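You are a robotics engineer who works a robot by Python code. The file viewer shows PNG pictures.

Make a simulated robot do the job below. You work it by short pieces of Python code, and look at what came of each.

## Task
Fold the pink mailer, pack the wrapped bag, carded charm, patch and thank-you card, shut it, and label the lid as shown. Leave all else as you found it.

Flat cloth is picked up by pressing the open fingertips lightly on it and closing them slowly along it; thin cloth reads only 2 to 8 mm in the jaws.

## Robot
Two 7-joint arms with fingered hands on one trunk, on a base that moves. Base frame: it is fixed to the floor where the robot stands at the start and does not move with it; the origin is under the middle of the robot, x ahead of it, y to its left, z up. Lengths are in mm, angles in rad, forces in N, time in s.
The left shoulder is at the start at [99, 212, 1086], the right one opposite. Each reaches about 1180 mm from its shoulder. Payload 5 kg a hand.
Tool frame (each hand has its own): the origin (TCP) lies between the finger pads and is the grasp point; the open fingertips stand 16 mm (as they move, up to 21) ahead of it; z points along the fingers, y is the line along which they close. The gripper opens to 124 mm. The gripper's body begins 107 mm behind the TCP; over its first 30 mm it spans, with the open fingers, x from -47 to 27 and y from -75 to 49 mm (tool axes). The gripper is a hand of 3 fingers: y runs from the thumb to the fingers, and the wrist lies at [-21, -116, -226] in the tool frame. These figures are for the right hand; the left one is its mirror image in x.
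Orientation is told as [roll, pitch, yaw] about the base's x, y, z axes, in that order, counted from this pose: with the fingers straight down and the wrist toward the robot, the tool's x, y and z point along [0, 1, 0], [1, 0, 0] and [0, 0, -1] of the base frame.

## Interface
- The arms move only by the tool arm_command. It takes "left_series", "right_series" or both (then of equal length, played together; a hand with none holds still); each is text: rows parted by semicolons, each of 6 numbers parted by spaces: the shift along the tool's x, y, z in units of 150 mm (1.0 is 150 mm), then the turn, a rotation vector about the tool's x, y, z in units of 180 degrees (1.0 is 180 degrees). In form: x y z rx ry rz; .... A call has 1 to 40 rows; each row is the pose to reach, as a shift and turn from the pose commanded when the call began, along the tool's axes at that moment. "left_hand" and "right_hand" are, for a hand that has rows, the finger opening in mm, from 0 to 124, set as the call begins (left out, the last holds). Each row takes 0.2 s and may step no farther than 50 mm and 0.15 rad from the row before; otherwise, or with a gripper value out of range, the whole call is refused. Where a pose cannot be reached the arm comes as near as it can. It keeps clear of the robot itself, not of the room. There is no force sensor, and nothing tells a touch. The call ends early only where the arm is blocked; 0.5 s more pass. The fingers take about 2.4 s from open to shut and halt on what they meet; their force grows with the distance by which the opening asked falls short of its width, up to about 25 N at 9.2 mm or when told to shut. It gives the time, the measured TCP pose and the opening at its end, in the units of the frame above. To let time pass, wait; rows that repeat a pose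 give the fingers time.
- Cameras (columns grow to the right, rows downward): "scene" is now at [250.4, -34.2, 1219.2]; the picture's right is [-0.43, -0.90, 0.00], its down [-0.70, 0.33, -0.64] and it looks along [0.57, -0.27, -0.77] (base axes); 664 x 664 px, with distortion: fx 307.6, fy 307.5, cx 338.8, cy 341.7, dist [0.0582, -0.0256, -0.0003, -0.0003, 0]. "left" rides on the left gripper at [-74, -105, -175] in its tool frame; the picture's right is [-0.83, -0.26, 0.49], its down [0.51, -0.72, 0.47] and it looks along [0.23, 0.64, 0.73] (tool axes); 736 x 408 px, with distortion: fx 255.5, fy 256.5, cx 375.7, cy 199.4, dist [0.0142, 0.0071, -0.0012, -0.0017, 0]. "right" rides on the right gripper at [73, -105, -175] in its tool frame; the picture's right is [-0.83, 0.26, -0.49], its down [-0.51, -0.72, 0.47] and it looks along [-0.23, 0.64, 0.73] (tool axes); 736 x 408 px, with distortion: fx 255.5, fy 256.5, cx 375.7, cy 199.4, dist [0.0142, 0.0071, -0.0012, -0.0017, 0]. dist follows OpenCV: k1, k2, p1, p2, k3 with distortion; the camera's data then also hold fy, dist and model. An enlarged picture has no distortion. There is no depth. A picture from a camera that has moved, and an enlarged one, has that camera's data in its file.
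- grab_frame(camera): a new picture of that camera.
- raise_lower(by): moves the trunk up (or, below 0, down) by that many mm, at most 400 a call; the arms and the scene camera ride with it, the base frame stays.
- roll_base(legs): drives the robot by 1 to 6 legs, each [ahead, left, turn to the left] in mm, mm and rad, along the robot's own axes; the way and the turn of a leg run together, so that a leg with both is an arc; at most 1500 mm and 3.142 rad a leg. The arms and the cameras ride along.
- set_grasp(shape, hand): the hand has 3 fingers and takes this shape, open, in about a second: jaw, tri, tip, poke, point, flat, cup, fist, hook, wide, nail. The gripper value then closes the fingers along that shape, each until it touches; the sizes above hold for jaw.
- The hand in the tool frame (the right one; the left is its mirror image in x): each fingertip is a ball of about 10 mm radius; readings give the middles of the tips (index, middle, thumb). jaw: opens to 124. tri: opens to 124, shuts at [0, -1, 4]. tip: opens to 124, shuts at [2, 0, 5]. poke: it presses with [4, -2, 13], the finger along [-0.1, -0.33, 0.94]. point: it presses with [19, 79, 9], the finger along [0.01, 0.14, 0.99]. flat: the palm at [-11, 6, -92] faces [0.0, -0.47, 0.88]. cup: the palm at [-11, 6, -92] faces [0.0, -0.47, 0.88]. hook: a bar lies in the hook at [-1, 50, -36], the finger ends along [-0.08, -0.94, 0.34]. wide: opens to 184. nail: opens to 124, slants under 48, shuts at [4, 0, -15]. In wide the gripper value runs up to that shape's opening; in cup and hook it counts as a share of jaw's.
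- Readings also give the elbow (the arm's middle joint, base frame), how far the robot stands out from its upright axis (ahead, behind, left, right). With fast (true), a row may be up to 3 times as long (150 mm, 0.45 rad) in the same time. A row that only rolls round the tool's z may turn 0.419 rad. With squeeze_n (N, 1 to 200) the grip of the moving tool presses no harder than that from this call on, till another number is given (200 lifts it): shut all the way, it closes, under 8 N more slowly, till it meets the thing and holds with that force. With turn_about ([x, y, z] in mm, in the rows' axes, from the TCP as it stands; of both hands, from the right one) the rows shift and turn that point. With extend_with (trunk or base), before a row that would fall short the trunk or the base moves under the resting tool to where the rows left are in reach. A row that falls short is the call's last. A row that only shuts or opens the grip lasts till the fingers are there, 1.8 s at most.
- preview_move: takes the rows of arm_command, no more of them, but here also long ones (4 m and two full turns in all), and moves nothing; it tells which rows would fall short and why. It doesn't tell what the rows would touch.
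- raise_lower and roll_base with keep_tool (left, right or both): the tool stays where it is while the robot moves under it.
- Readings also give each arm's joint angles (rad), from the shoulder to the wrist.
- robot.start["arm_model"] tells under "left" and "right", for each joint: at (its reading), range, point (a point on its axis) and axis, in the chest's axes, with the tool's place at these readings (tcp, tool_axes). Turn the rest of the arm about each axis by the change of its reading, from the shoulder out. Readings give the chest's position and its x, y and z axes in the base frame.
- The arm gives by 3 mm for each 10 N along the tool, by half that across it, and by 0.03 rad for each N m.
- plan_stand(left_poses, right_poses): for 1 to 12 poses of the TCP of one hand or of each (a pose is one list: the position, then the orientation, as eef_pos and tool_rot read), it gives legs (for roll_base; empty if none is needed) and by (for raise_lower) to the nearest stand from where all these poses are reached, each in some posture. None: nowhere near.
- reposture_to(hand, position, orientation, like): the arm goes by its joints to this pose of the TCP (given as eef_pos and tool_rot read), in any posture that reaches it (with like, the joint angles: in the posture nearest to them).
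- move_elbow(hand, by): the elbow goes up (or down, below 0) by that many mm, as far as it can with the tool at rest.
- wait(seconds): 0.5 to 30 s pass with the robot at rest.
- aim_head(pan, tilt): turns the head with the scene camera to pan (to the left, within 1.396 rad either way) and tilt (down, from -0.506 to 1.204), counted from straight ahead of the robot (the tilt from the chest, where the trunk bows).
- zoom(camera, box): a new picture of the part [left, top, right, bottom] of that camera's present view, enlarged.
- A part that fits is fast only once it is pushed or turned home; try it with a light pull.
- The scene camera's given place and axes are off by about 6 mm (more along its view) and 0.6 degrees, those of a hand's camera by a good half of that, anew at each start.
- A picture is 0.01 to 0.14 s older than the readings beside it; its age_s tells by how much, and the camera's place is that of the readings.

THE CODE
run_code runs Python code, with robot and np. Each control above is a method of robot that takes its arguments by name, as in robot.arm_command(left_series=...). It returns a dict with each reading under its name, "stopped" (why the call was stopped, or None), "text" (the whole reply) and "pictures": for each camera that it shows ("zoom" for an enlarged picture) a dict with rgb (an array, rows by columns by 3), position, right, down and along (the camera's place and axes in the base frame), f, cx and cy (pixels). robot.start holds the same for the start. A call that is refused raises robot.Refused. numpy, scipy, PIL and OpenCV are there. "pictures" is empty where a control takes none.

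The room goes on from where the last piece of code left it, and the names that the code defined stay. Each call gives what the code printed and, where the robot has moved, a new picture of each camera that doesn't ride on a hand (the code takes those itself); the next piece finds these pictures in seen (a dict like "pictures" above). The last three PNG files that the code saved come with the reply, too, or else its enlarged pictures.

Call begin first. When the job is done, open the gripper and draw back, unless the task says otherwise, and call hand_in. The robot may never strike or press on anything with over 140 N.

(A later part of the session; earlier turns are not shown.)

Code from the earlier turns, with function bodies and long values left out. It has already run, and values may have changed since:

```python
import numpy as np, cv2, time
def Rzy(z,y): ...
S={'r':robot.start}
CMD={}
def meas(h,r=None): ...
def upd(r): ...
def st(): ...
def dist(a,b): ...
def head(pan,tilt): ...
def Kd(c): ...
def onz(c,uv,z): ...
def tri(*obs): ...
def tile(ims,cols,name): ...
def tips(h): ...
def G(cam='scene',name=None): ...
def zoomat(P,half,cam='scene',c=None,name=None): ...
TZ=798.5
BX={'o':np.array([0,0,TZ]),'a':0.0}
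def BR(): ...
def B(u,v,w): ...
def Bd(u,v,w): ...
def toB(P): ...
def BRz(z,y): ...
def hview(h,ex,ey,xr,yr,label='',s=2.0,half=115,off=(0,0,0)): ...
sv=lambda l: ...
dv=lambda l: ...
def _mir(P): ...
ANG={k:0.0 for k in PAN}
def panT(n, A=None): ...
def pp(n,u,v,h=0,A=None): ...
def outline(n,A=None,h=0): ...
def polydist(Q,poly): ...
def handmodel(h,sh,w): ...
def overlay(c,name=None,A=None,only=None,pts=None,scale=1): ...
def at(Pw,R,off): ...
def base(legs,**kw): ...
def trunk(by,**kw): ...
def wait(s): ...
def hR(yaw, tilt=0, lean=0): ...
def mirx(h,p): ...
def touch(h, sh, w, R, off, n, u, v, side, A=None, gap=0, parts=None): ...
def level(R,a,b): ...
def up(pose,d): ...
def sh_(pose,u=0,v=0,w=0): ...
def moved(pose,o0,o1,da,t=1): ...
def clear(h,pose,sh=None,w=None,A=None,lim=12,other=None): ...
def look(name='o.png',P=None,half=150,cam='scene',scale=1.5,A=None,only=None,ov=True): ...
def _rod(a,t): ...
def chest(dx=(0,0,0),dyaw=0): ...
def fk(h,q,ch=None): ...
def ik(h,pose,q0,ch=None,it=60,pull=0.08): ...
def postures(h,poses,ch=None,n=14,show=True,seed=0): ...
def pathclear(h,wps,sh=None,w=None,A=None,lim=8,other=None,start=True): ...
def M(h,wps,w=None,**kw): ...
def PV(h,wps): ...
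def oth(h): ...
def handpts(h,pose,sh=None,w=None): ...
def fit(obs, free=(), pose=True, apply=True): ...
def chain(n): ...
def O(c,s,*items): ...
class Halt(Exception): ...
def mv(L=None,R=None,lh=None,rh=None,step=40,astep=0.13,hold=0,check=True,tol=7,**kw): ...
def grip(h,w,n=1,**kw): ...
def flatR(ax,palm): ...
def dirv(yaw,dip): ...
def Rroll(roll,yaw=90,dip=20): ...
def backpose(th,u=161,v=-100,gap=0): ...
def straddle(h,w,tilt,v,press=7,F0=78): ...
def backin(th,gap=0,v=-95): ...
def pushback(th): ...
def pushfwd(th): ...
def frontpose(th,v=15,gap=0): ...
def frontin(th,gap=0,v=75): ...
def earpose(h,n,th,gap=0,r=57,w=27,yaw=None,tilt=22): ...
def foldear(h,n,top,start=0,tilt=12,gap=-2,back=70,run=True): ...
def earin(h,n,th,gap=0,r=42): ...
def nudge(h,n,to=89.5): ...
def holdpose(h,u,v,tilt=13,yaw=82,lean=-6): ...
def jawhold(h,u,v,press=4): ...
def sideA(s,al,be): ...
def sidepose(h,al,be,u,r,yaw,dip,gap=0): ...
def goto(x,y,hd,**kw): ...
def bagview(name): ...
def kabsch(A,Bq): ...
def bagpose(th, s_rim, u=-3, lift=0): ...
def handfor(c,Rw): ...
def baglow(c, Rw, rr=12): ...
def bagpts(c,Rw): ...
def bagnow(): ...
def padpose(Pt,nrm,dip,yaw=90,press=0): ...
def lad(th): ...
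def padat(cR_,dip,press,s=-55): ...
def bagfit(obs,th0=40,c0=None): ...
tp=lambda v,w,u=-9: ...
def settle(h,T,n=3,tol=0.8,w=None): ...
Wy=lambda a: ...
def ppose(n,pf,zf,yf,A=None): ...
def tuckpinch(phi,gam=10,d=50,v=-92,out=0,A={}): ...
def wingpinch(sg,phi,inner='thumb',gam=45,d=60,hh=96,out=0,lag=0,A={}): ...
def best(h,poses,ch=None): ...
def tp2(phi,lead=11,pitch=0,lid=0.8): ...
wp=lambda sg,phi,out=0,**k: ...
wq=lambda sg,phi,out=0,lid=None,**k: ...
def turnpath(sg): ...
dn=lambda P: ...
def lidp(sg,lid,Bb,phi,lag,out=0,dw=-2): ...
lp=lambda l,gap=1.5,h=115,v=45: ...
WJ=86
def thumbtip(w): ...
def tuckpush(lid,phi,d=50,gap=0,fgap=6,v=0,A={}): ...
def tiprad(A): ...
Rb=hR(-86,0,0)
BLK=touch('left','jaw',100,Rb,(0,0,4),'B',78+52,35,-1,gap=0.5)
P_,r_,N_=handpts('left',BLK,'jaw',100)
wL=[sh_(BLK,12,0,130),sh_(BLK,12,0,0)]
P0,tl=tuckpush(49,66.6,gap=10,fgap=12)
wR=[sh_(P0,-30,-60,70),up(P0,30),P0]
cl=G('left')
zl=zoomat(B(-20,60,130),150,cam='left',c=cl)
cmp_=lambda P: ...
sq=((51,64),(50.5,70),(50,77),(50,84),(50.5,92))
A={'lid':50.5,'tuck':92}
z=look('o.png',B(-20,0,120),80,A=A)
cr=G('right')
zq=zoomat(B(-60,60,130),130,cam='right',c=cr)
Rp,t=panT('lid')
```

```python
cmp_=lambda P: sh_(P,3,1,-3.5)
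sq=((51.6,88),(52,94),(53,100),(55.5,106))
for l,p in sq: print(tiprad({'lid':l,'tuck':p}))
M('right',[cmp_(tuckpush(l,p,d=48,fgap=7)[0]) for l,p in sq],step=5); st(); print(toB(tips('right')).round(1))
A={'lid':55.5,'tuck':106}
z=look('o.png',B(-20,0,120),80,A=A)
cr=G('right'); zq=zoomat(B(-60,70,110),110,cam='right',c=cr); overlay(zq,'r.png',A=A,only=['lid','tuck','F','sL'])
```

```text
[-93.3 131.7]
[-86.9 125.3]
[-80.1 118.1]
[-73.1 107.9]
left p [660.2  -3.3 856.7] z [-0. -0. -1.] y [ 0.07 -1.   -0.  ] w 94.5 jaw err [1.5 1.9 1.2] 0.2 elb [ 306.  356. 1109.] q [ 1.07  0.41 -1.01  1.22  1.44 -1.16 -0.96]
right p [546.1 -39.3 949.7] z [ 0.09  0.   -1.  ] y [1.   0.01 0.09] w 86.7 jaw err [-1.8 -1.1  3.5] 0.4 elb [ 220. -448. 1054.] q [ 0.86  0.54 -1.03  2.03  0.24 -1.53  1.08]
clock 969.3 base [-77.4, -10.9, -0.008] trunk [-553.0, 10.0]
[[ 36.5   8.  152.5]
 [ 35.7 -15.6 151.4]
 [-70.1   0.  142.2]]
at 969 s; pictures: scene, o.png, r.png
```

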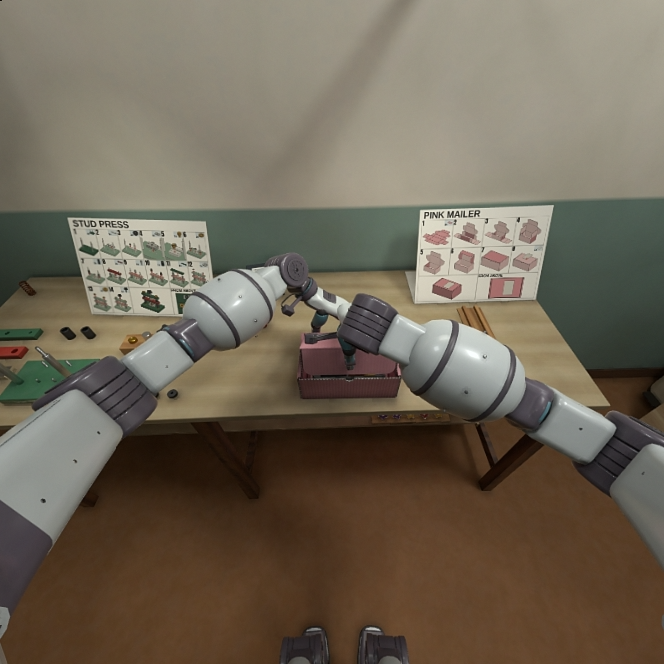

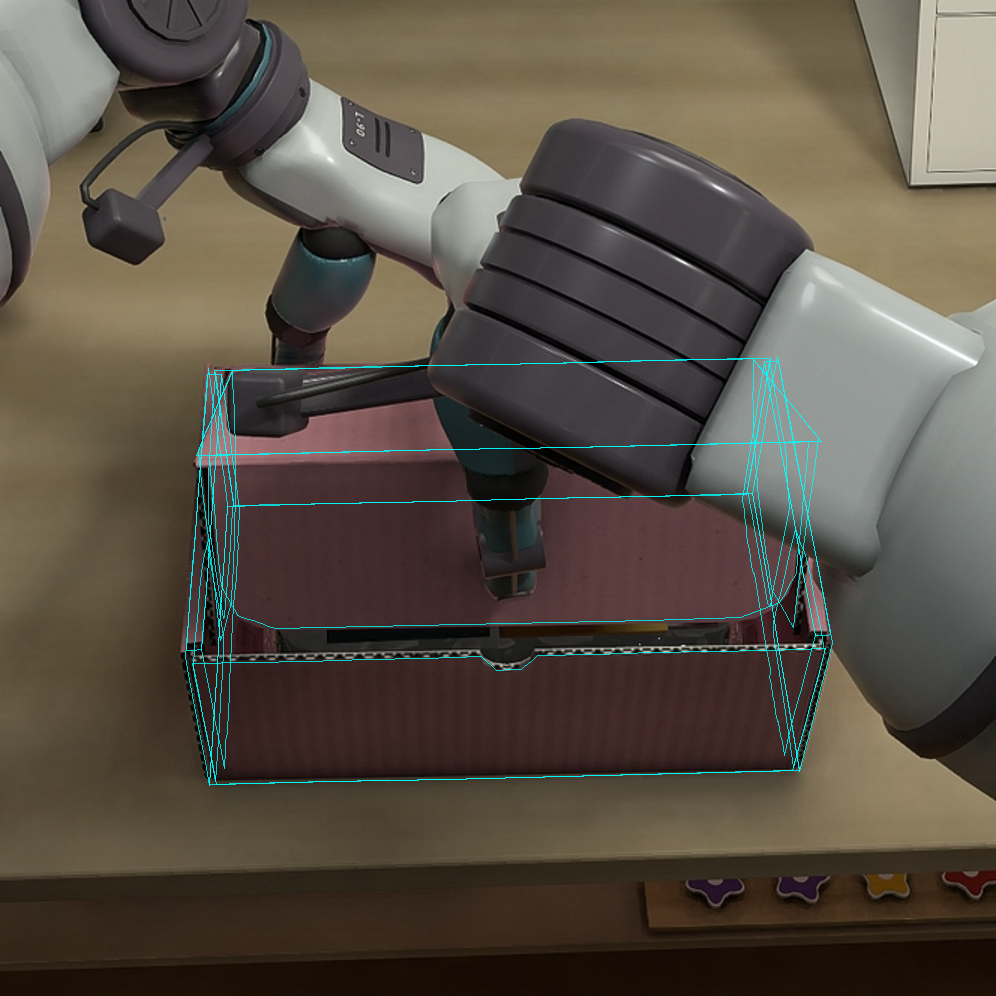

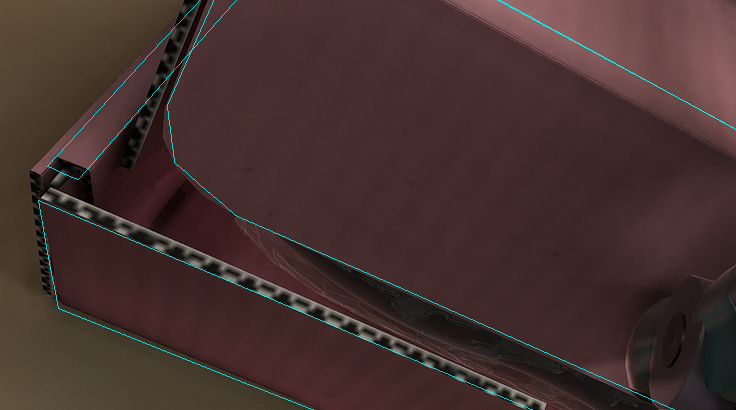

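```python
sq=((59,106.5,5),(62,106,3),(65,105,2),(67.5,103.5,2))
for l,p,g in sq: print(tiprad({'lid':l,'tuck':p}))
M('right',[cmp_(tuckpush(l,p,d=47,fgap=g)[0]) for l,p,g in sq],step=4); st(); print(toB(tips('right')).round(1))
A={'lid':67.5,'tuck':103.5}
z=look('o.png',B(-20,0,120),80,A=A)
cr=G('right'); zq=zoomat(B(-60,70,110),110,cam='right',c=cr); overlay(zq,'r.png',A=A,only=['lid','tuck','F','sL'])
```

```text
[-72.7  98.4]
[-73.2  90.7]
[-74.  83.]
[-75.3  76.8]
left p [660.5  -3.1 856.7] z [-0.  0. -1.] y [ 0.07 -1.   -0.  ] w 98.3 jaw err [1.8 2.1 1.2] 0.2 elb [ 306.  356. 1109.] q [ 1.07  0.41 -1.01  1.22  1.44 -1.16 -0.96]
right p [538.  -37.7 926.2] z [ 0.23 -0.   -0.97] y [0.97 0.01 0.23] w 85.5 jaw err [-0.4  0.5  3.1] 0.5 elb [ 190. -459. 1036.] q [ 0.79  0.56 -1.08  2.07  0.03 -1.44  1.14]
clock 971.4 base [-77.4, -10.8, -0.008] trunk [-553.0, 10.0]
[[ 27.7   9.8 136.4]
 [ 27.1 -13.8 135.3]
 [-75.6   1.5 111.3]]
at 971 s; pictures: scene, o.png, r.png
```

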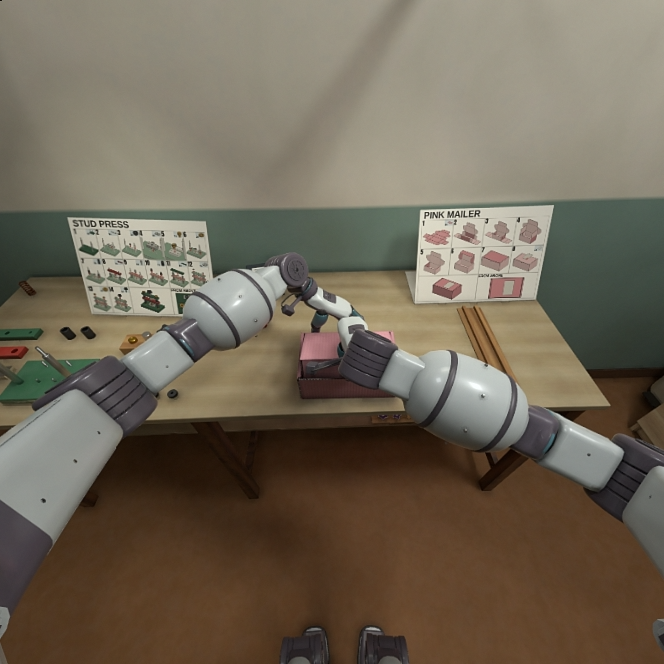

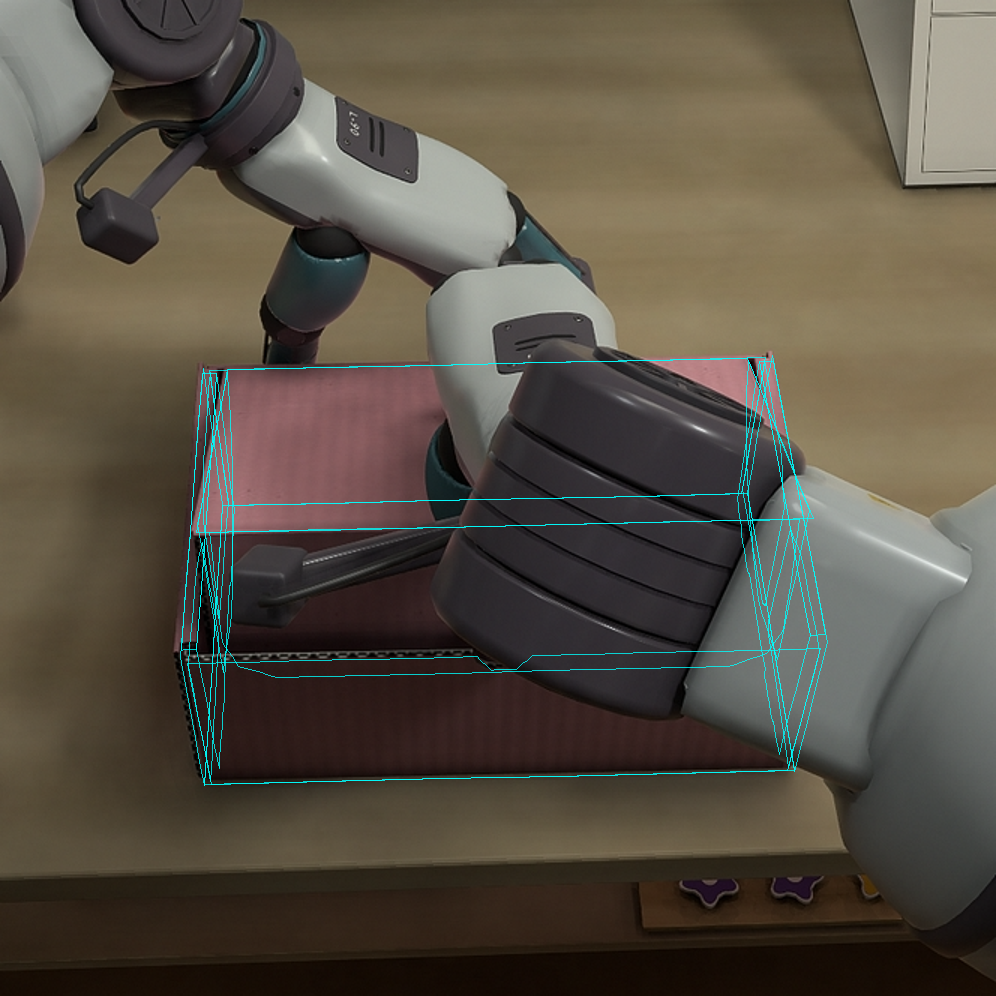

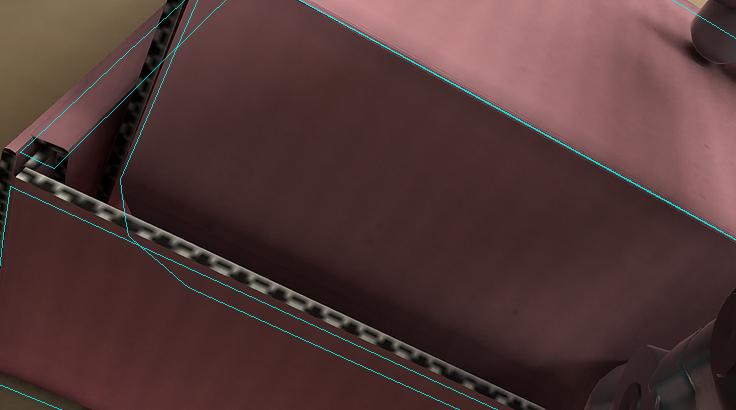

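```python
FT=np.array([-4,53.2,4.3])
P=CMD['right']; Pf=P[0]+P[1]@FT
M('right',[sh_(P,-4,0,0),sh_(P,-9,0,1)],step=4)
Pf=Pf+Bd(-9,0,1)
M('right',[at(Pf+[0,0,3],hR(0,0),FT),at(Pf+[0,0,4],hR(0,-8),FT)],astep=0.08)
z1=look(None,B(-20,0,120),80,ov=False)
cr=G('right'); zq1=zoomat(B(-60,70,110),110,cam='right',c=cr)
M('right',[up(CMD['right'],7)],step=4); wait(0.6)
A={'lid':67.5,'tuck':101}
z=look('o.png',B(-20,0,120),80,A=A)
cr=G('right'); zq=zoomat(B(-60,70,110),110,cam='right',c=cr); tile([overlay(zq1,A=A,only=['lid','tuck','F','sL']),overlay(zq,A=A,only=['lid','tuck','F','sL'])],1,'r.png')
```

```text
at 976 s; pictures: scene, o.png, r.png
```

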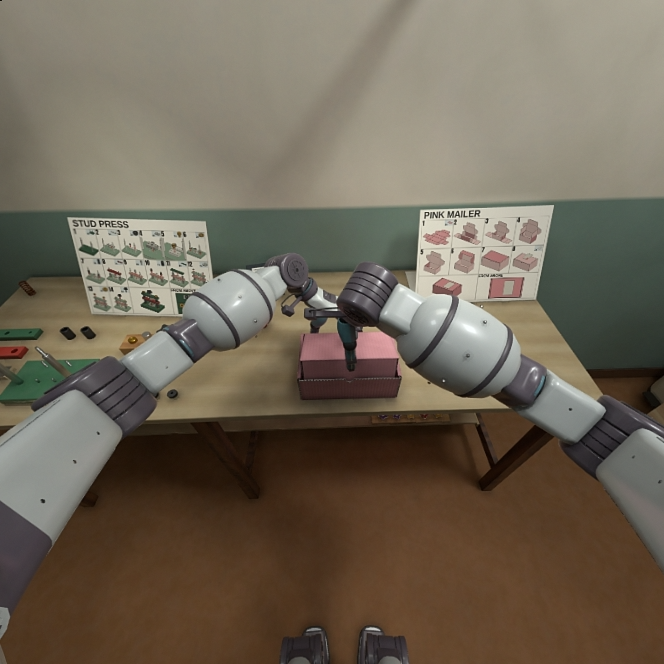

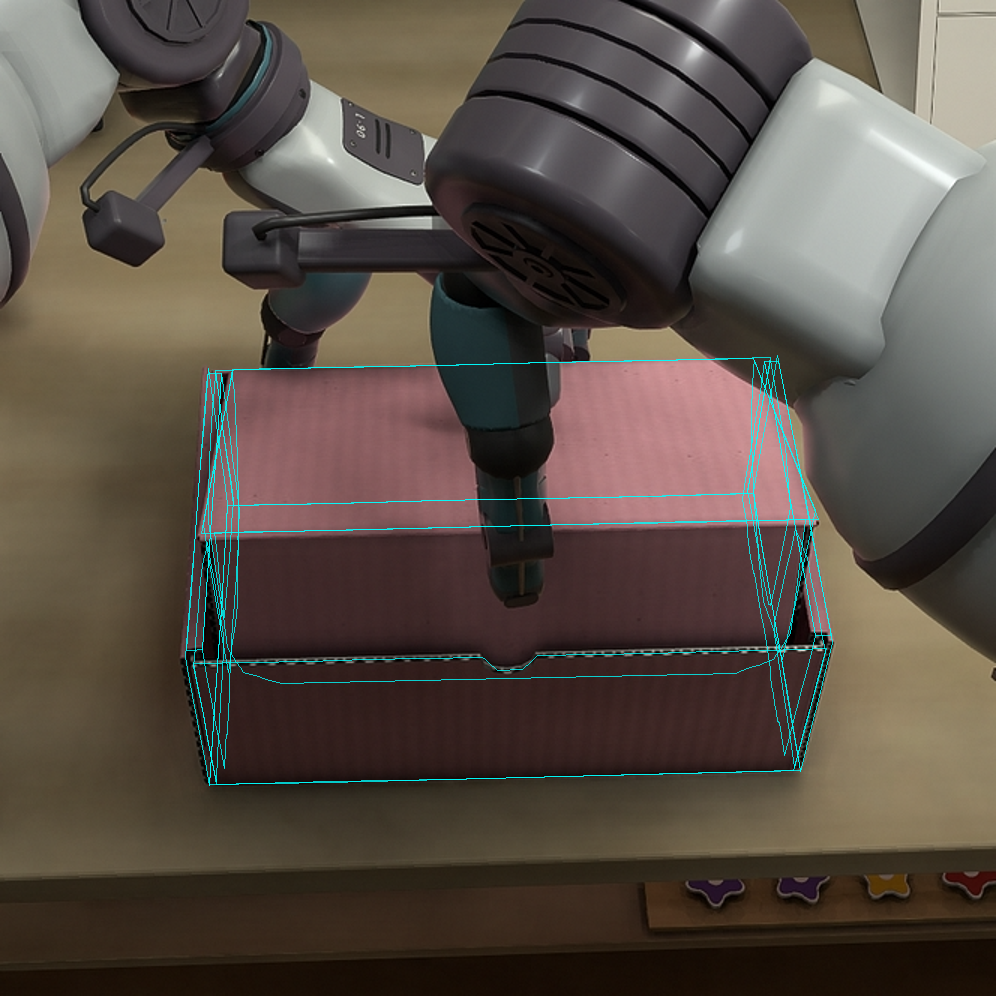

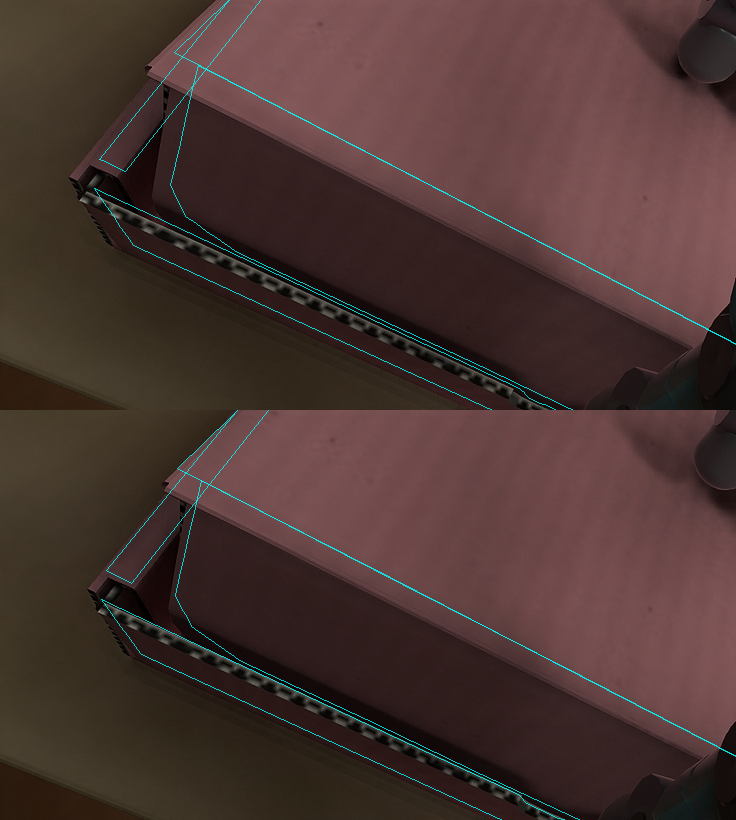

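```python
ANG.update({'lid':68,'tuck':101}); BX['o']=BX['o']+Bd(-2,1,0)
M('right',[up(CMD['right'],50)])
M('left',[sh_(CMD['left'],8,0,0),sh_(CMD['left'],14,0,110),(B(-40,260,200),hR(-60,0))])
Rr=hR(75,0,0)
rp=lambda l,gap=4,h=122,v=0: touch('right','jaw',40,Rr,(0,0,4),'lid',174.5+h,v,-1,A={'lid':l},gap=gap)
M('right',[up(rp(68),40)],40); M('right',[up(rp(68),8)],step=15)
M('right',[up(rp(l),-2) for l in (68,72,76,80,84)],step=6); st(); print(toB(tips('right')).round(1))
A={'lid':84,'tuck':92}
z=look('o.png',B(-20,0,100),80,A=A)
cr=G('right'); zq=zoomat(B(-70,-60,100),130,cam='right',c=cr); cl=G('left'); zl=zoomat(B(-30,100,100),110,cam='left',c=cl); tile([overlay(zq,A=A,only=['lid','F','sR']),overlay(zl,A=A,only=['lid','F','sL'])],1,'r.png')
```

```text
left p [ 517.8  221.5 1000.4] z [-0.  0. -1.] y [ 0.51 -0.86 -0.  ] w 98.3 jaw err [-1.1 -0.1  1.9] 0.2 elb [ 128.  601. 1196.] q [ 0.89  1.06 -0.83  1.95  1.41 -1.06 -0.35]
right p [520.9 -38.2 931.9] z [-0. -0. -1.] y [ 0.25  0.97 -0.  ] w 39.4 jaw err [0.6 0.2 2.8] 0.3 elb [ 228. -487. 1095.] q [ 0.94  0.64 -0.98  1.82  1.24 -1.16 -0.42]
clock 985.3 base [-77.4, -10.8, -0.008] trunk [-553.0, 10.0]
[[-40.7  30.5 128. ]
 [-18.4  25.2 128.7]
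 [-48.9 -30.9 129.2]]
at 985 s; pictures: scene, o.png, r.png
```

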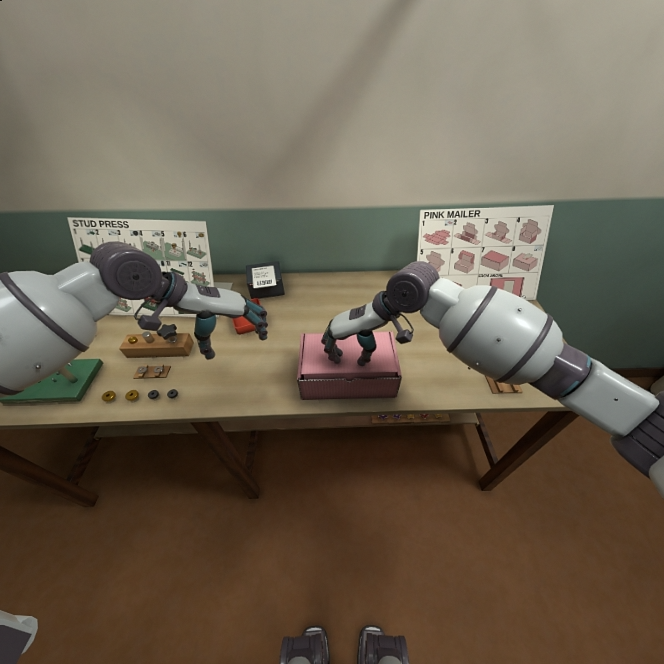

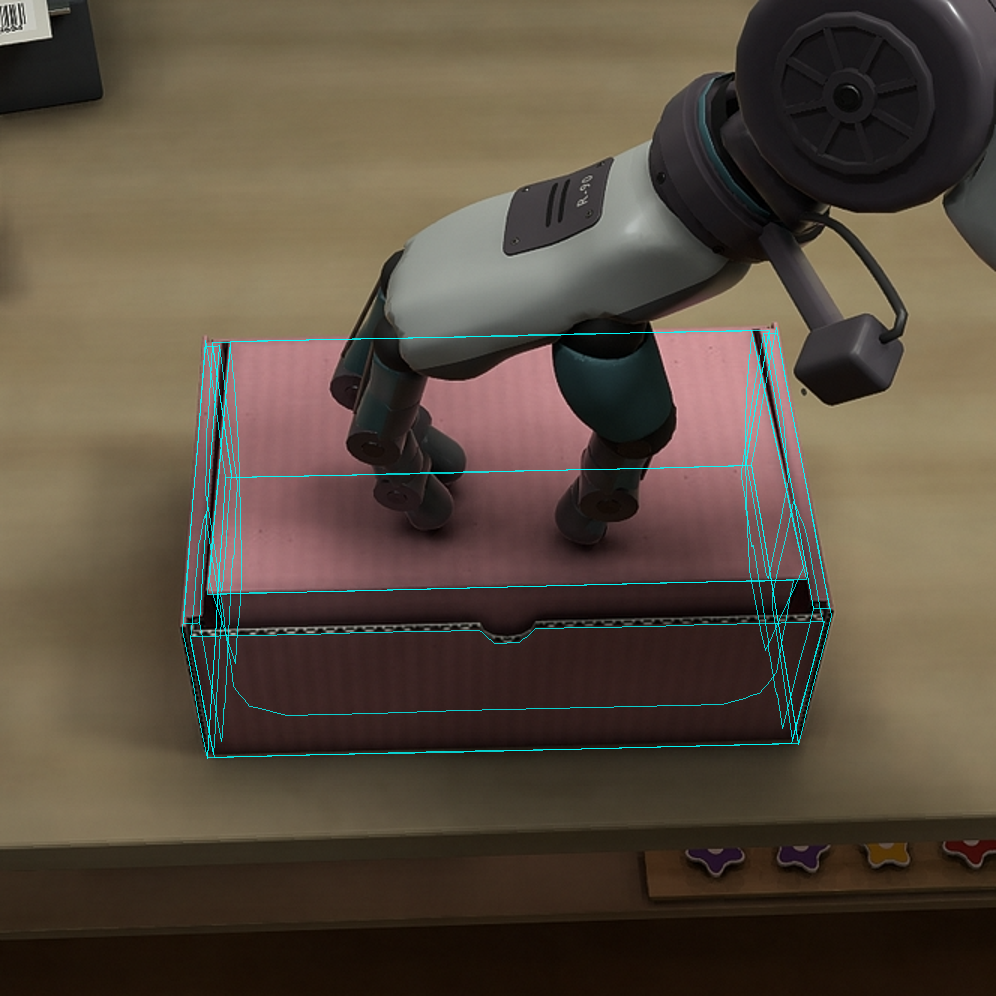

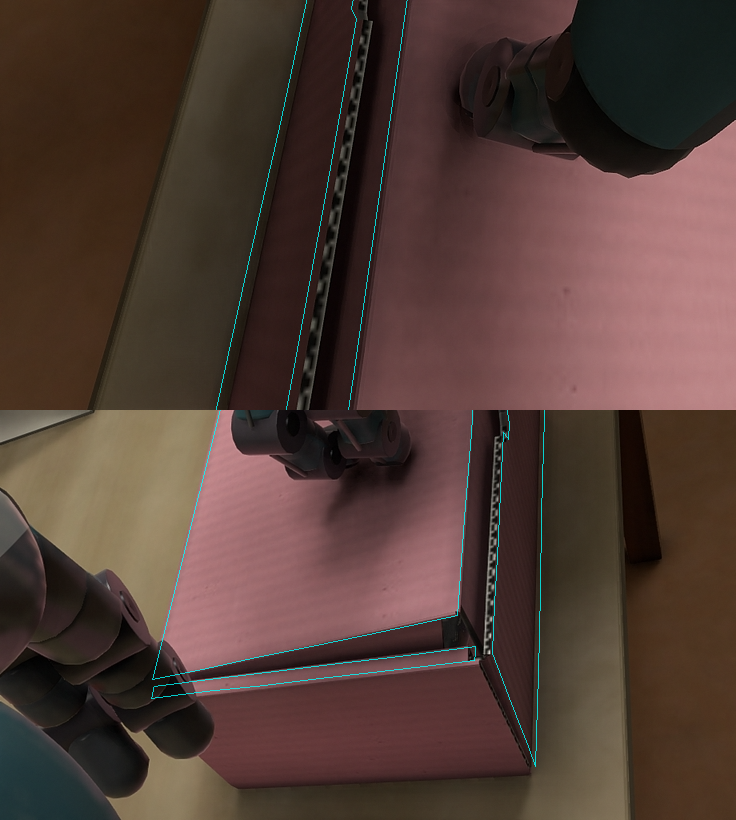

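```python
for l in (87,89,90.5,92):
    M('right',[up(rp(l,h=130),-2)],step=4,hold=1); p,R=meas('right'); print(l,(p-CMD['right'][0]).round(1),round(np.degrees(dist(meas('right'),CMD['right'])[1]),2),toB(tips('right'))[:,2].round(1),S['r']['right_width'])
A={'lid':90,'tuck':88}
z=look('o.png',B(-20,0,100),80,ov=False)
cr=G('right'); zq=zoomat(B(-70,-90,100),130,cam='right',c=cr); cl=G('left'); zl=zoomat(B(-30,100,100),90,cam='left',c=cl); tile([zq['rgb'],zl['rgb']],1,'r.png')
```

```text
87 [-0.8 -1.2  3. ] 0.17 [122.3 123.1 123.6] 41.1
89 [-0.6  0.   4.3] 0.17 [119.1 119.9 120.7] 41.4
90.5 [-1.   0.   2.8] 0.21 [114.3 115.1 115.9] 41.0
92 [-1.4 -0.4  1.8] 0.17 [110.5 111.3 113.1] 41.3
at 989 s; pictures: scene, o.png, r.png
```

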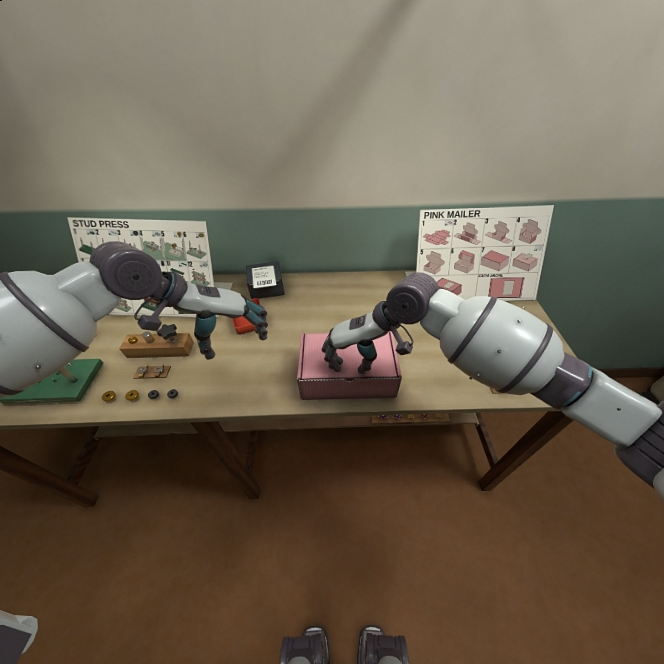

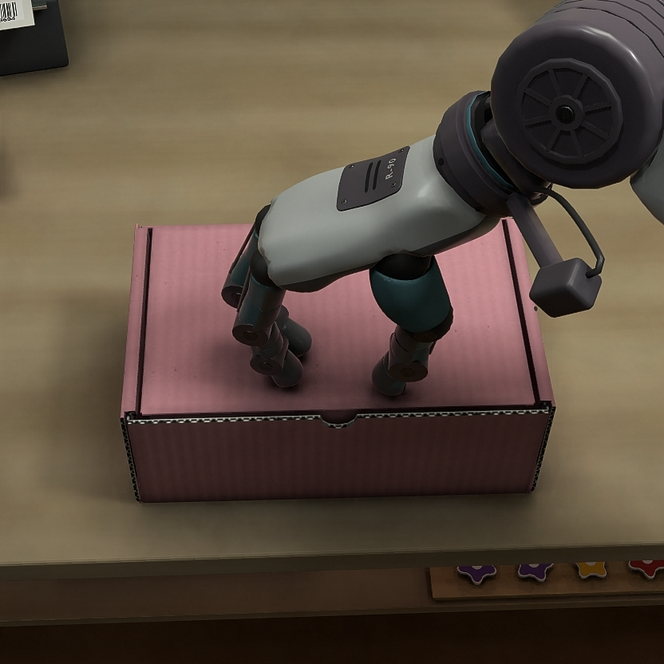

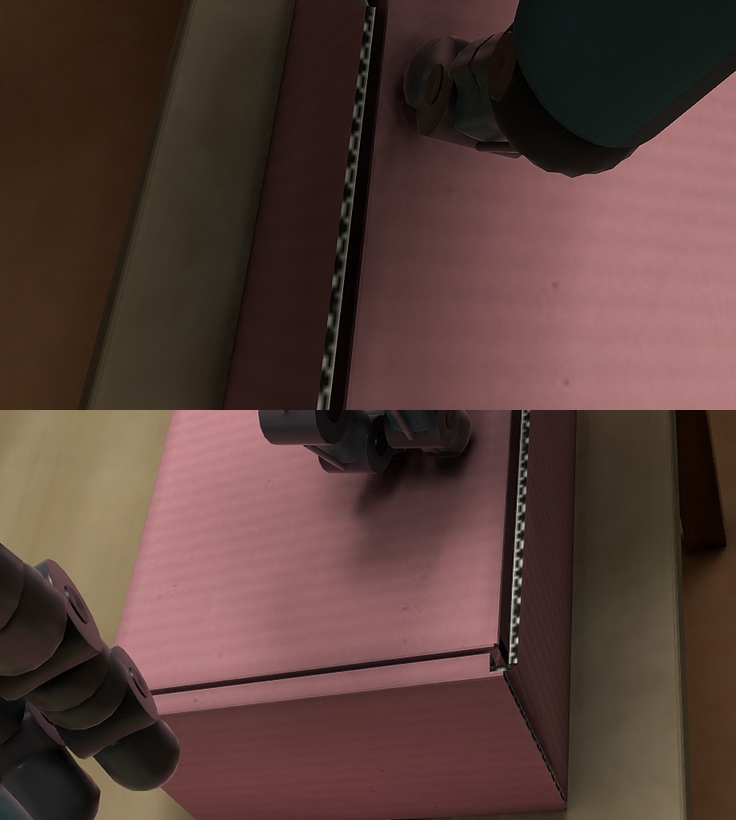

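```python
M('right',[up(CMD['right'],-3)],step=3,hold=2); p,R=meas('right'); print((p-CMD['right'][0]).round(1),round(np.degrees(dist(meas('right'),CMD['right'])[1]),2),toB(tips('right'))[:,2].round(1),S['r']['right_width'])
cl=G('left'); zl1=zoomat(B(-50,115,100),50,cam='left',c=cl)
M('right',[up(CMD['right'],20)],step=5); M('right',[sh_(CMD['right'],-10,-100,70)]); wait(2)
z=look('o.png',B(-20,0,100),70,ov=False)
cl=G('left'); zl=zoomat(B(-50,115,100),50,cam='left',c=cl); tile([zl1['rgb'],zl['rgb']],1,'r.png')
```

```text
[-0.5 -1.   2.5] 0.21 [108.2 109.5 109.4] 40.6
at 995 s; pictures: scene, o.png, r.png
```

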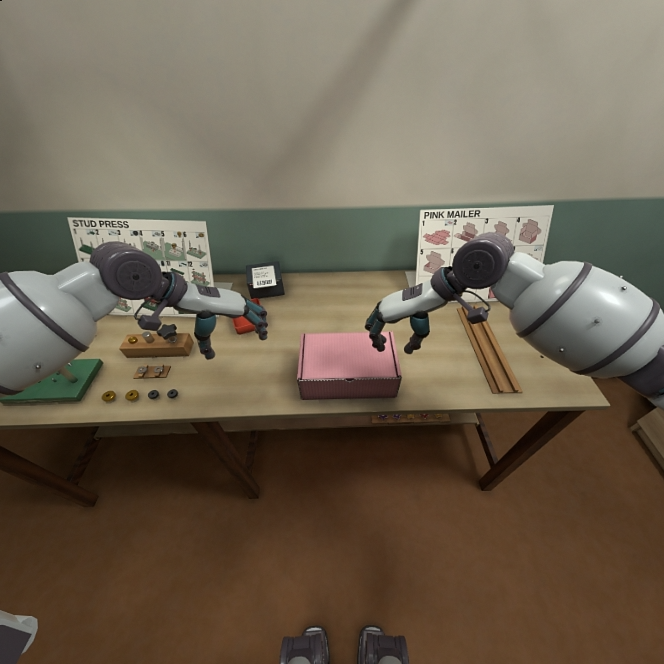

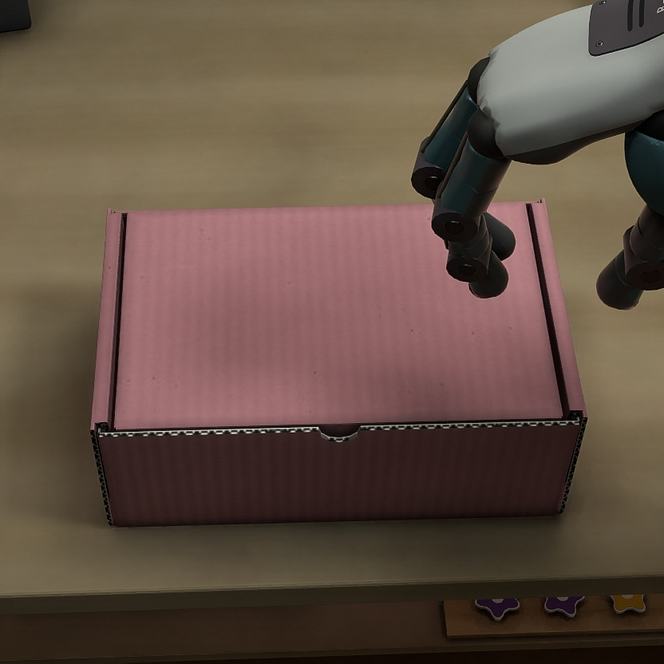

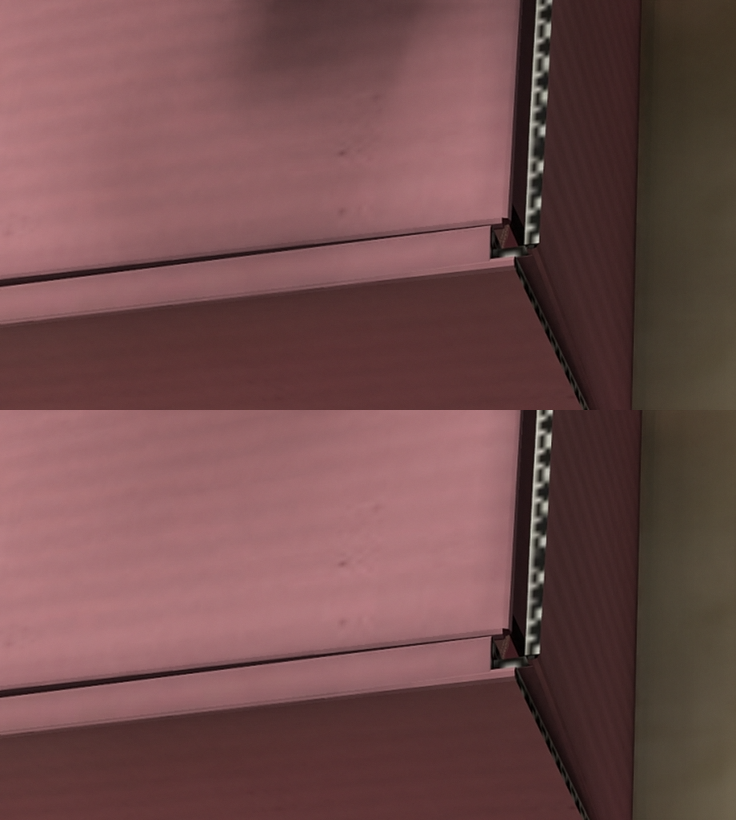

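```python
ANG.update({'lid':91.5,'tuck':88,'wL':90,'wR':90})
zbox=z
mv(L=[(np.array([430,420,1080.]),hR(-45,0))],R=[(np.array([380,-400,1080.]),hR(45,0))])
head(0.3,0.65)
c=G('scene','s.png'); zd0=zoomat(np.array([940,240,870.]),32,c=c,name='d.png'); zd1=zoomat(np.array([880,260,840.]),70,c=c,name='d2.png')
r=S['r']; print({k:r[k] for k in r if 'stand' in k or 'ahead' in k})
```

```text
{'stands out': [591.0, 260.0, 770.0, 774.0]}
at 998 s; pictures: scene, s.png, d.png, d2.png
```

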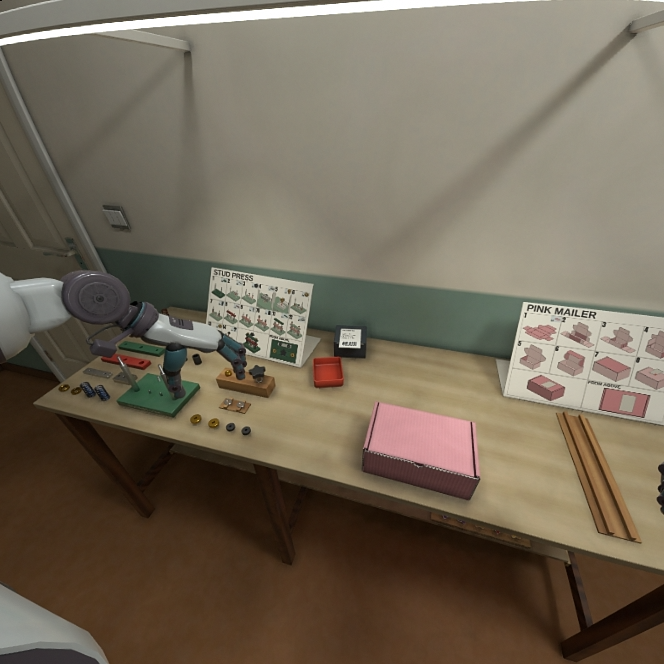

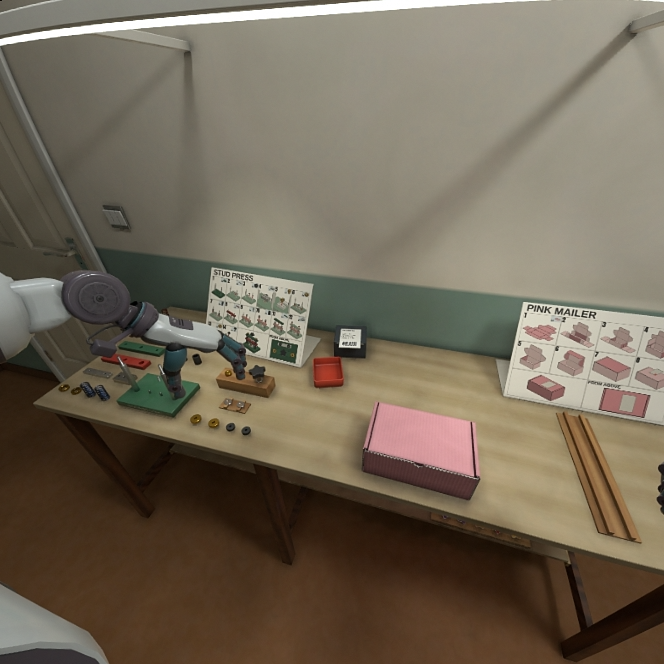

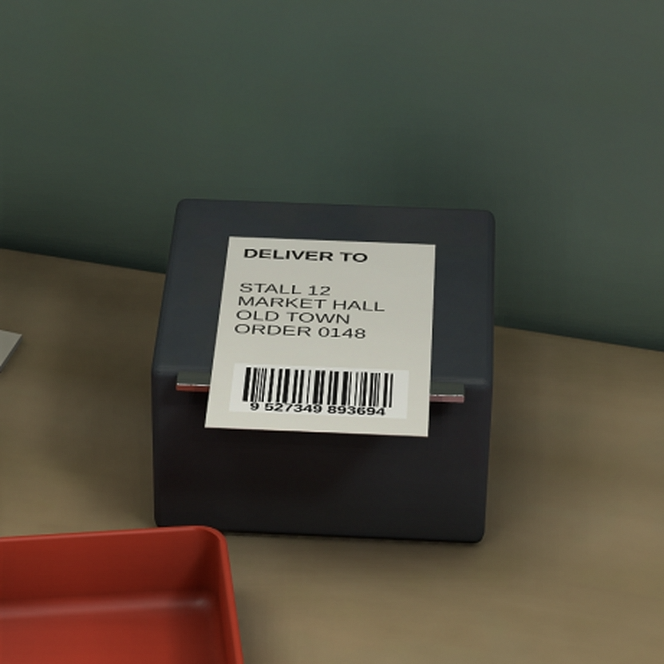

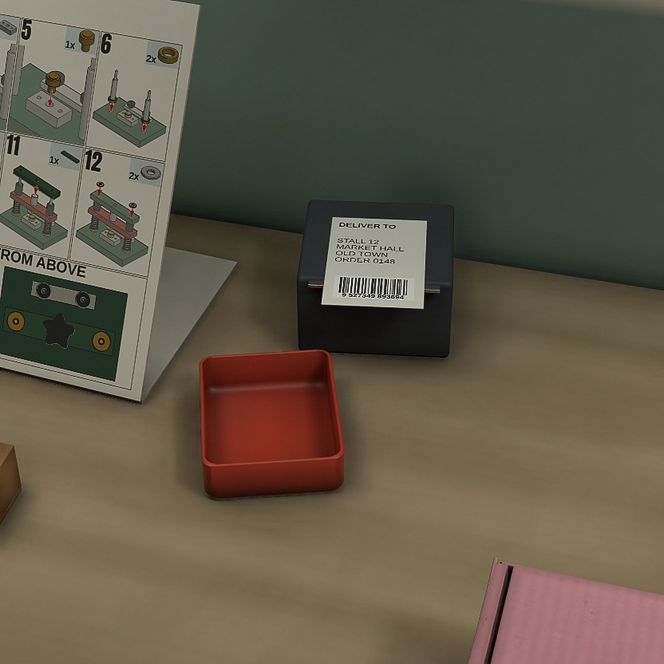

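```python
LC=[(229,237),(436,244),(428,437),(205,427)]
for zz in (865,875,885,895):
    Q=np.array([onz(zd0,p,zz) for p in LC]); print(zz,Q.mean(0).round(1),np.linalg.norm(Q-np.roll(Q,1,0),axis=1).round(1), np.degrees(np.arctan2(*((Q[0]+Q[1]-Q[2]-Q[3])[[1,0]]))).round(1))
print([onz(zd0,p,TZ).round() for p in ((155,526),(484,542))])
print([onz(zd1,p,TZ).round() for p in ((207,498),(342,490))],[onz(zd1,p,828).round() for p in ((202,462),(343,455),(330,350),(200,357))])
print([onz(zd1,p,TZ).round() for p in ((141,402),(237,262))])
```

```text
865 [948. 246. 865.] [115.7  77.4 116.6  77. ] 12.1
875 [934.9 242.6 875. ] [114.   76.3 114.9  75.9] 12.1
885 [921.7 239.3 885. ] [112.3  75.1 113.2  74.8] 12.1
895 [908.6 235.9 895. ] [110.6  74.  111.4  73.6] 12.1
[array([903., 297., 798.]), array([928., 180., 798.])]
[array([729., 310., 798.]), array([764., 221., 798.])] [array([734., 314., 828.]), array([769., 222., 828.]), array([876., 263., 828.]), array([841., 356., 828.])]
[array([811., 394., 798.]), array([1001.,  383.,  798.])]
at 998 s; pictures: none, as the robot has not moved
```

```python
def labR(yaw,dip):
    a,d=np.radians([yaw,dip]); f=np.array([np.cos(a),np.sin(a),0]); return Rzy(f*np.cos(d)-np.array([0,0,np.sin(d)]),f*np.sin(d)+np.array([0,0,np.cos(d)]))
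fL=np.array([np.cos(np.radians(12.1)),np.sin(np.radians(12.1)),0]); NE=np.array([881.3,231.2,873.])
RG=labR(12.1,30); PRE=(NE-fL*45+[0,0,25],RG)
P_,r_,N_=handpts('left',(NE+fL*10,RG),'jaw',30)
for k in ('thumb','palm','wrist','cam'):
    i=[j for j,n in enumerate(N_) if n==k]; j=i[np.argmin(P_[i,2]-r_[i])]; print(k,P_[j].round(),r_[j])
print(clear('left',(NE+fL*10,RG),'jaw',30,lim=60))
postures('left',[PRE,(NE+fL*10,RG)]); print(PV('left',[(np.array([650,230,1020.]),labR(5,45)),PRE,(NE+fL*10,RG)])); st()
```

```text
thumb [882. 231. 848.] 11.0
palm [747. 197. 901.] 22.0
wrist [639. 201. 886.] 52.0
cam [707. 119. 870.] 26.0
{'B': (47.7, 'cam'), 'lid': (55.7, 'cam'), 'eBL': (47.7, 'cam'), 'wL': (55.1, 'cam'), 'oL': (46.3, 'cam'), 'sL': (54.4, 'cam'), 'iL': (52.7, 'cam'), 'table': (35.0, 'wrist')}
left margin 0.80 q [ 0.83  0.51 -1.03  1.22  2.04  0.88 -1.14] elbow [ 219.  403. 1041.] 
left margin 0.77 q [ 0.96  0.56 -1.28  1.22 -0.97 -0.99  2.09] elbow [ 248.  420. 1080.] 
left margin 0.76 q [ 0.72  0.44 -0.8   1.22 -1.23 -0.76  1.94] elbow [ 195.  376. 1007.] 
left margin 0.58 q [ 0.56  0.18 -0.28  1.22 -1.6  -0.43  1.85] elbow [151. 271. 947.] 
left margin 0.49 q [ 0.54  0.09 -0.13  1.22  1.37  0.33 -1.26] elbow [145. 231. 939.] 
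left margin 0.17 q [ 0.57 -0.23  0.36  1.22 -0.51  0.14  0.17] elbow [154.  98. 953.] (present)
left margin 0.08 q [ 0.62 -0.32  0.52  1.22  2.07 -0.22 -2.55] elbow [165.  62. 970.] 
every row is in reach
left p [ 429.7  419.8 1081.8] z [ 0.  0. -1.] y [ 0.72 -0.7   0.  ] w 98.3 jaw err [-0.3 -0.2  1.8] 0.3 elb [ -42.  677. 1392.] q [ 0.7   1.64 -0.73  2.06  1.8  -0.77 -0.44]
right p [ 378.9 -398.8 1082.2] z [-0. -0. -1.] y [ 0.7   0.71 -0.  ] w 40.5 jaw err [-1.1  1.2  2.2] 0.1 elb [ -63. -702. 1413.] q [ 0.63  1.7  -0.69  2.23  1.72 -0.71 -0.32]
clock 997.9 base [-77.5, -10.8, -0.008] trunk [-553.0, 10.0]
at 998 s; pictures: scene
```

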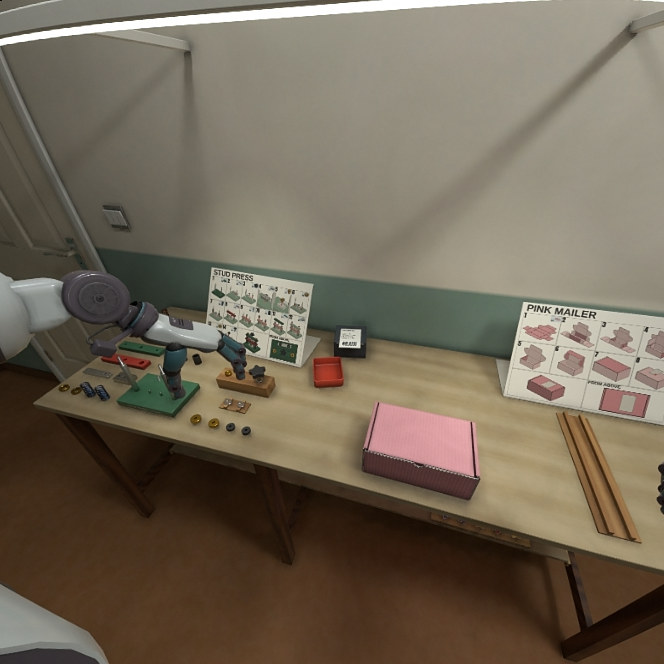

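```python
RG=labR(4,31); PRE=(NE-fL*38+[0,0,0],RG)
HI=(NE-fL*60+[0,0,110],RG)
print(clear('left',PRE,'jaw',30,lim=60), pathclear('left',[HI,PRE],'jaw',30,lim=40))
M('left',[(np.array([620,300,1090.]),labR(-15,60)),HI],30); st()
cl=G('left','l.png'); zl=zoomat(np.array([920,240,873.]),70,cam='left',c=cl,name='lz.png')
```

```text
{'floor': (58.9, 'cam'), 'B': (21.1, 'cam'), 'lid': (33.6, 'cam'), 'eBL': (21.1, 'cam'), 'wL': (29.9, 'cam'), 'oL': (18.1, 'cam'), 'sL': (24.8, 'cam'), 'iL': (25.1, 'cam'), 'table': (38.5, 'thumb')} {'oL': (16.7, 'cam', '46/48'), 'sL': (17.2, 'cam', '46/48'), 'B': (19.7, 'cam', '46/48'), 'eBL': (19.7, 'cam', '46/48'), 'iL': (23.4, 'cam', '45/48'), 'lid': (27.7, 'cam', '46/48'), 'wL': (27.9, 'cam', '46/48'), 'table': (38.5, 'thumb', '48/48')}
left p [824.2 218.4 986. ] z [ 0.85  0.06 -0.51] y [0.51 0.03 0.86] w 30.0 jaw err [ 1.6 -0.2  3. ] 0.3 elb [137. 299. 948.] q [ 0.53  0.23 -0.22  1.46 -0.94 -0.28  1.19]
right p [ 379.1 -400.5 1082.8] z [-0.  0. -1.] y [0.7  0.71 0.  ] w 40.5 jaw err [-0.9 -0.5  2.8] 0.1 elb [ -63. -702. 1413.] q [ 0.63  1.69 -0.69  2.23  1.72 -0.71 -0.32]
clock 1001.0 base [-77.4, -10.9, -0.008] trunk [-553.0, 10.0]
at 1001 s; pictures: scene, l.png, lz.png
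```

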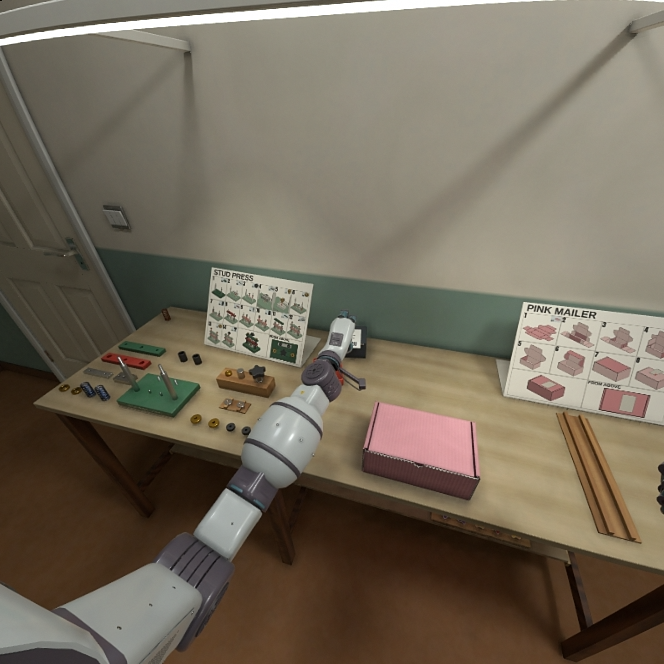

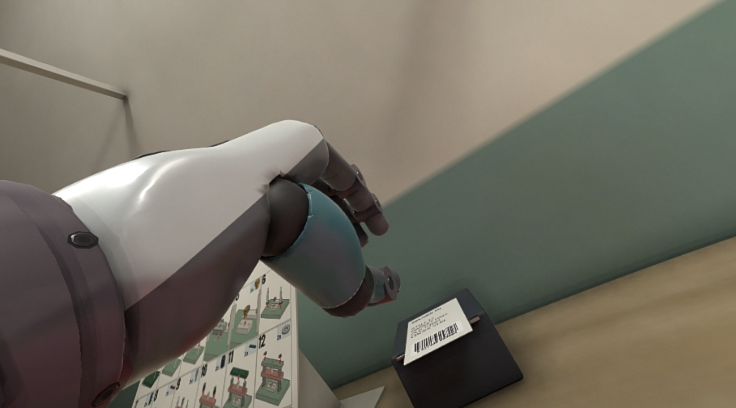

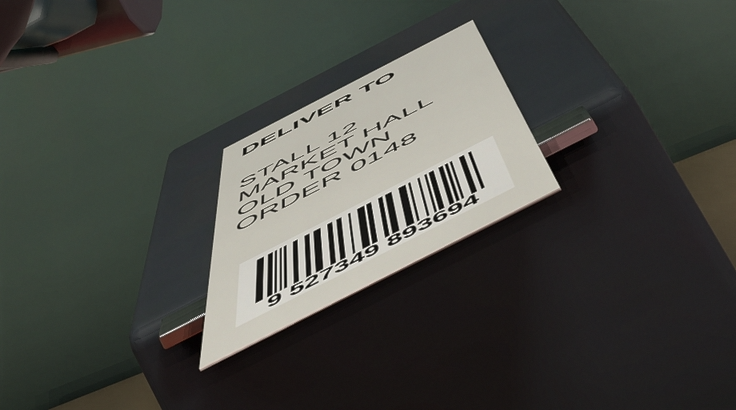

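```python
LQ=[]
for a,b in zip(LC+[(177,384),(464,394)],[(223,150),(472,20),(560,188),(200,368),(161,335),(591,119)]):
    P,e=tri((zd0,a),(zl,b)); print(P.round(1),e); LQ.append(P)
LQ=np.array(LQ); print(np.linalg.norm(LQ[:4]-np.roll(LQ[:4],1,0),axis=1).round(1))
r=upd(robot.move_elbow(hand='left',by=150)); print(r['stopped']); st()
```

```text
[979.5 290.7 877.3] [0.3, 0.3]
[995.1 216.9 877.8] [0.3, 0.3]
[881.5 192.5 879.3] [0.1, 0.1]
[868.7 266.4 877.6] [0.7, 0.7]
[891.  283.1 876.1] [0.8, 0.8]
[911.8 187.1 876.4] [0.3, 0.3]
[113.5  75.4 116.2  75. ]
None
left p [824.6 218.1 986. ] z [ 0.86  0.06 -0.51] y [0.51 0.03 0.86] w 30.0 jaw err [ 2.  -0.5  3. ] 0.4 elb [ 218.  473. 1093.] q [ 0.91  0.68 -1.1   1.46 -0.92 -0.8   1.91]
right p [ 380.4 -399.7 1082.9] z [ 0.  0. -1.] y [0.7  0.71 0.  ] w 40.5 jaw err [0.4 0.3 2.9] 0.1 elb [ -63. -702. 1413.] q [ 0.63  1.69 -0.69  2.23  1.72 -0.71 -0.32]
clock 1003.1 base [-77.4, -10.8, -0.008] trunk [-553.0, 10.0]
at 1003 s; pictures: scene
```

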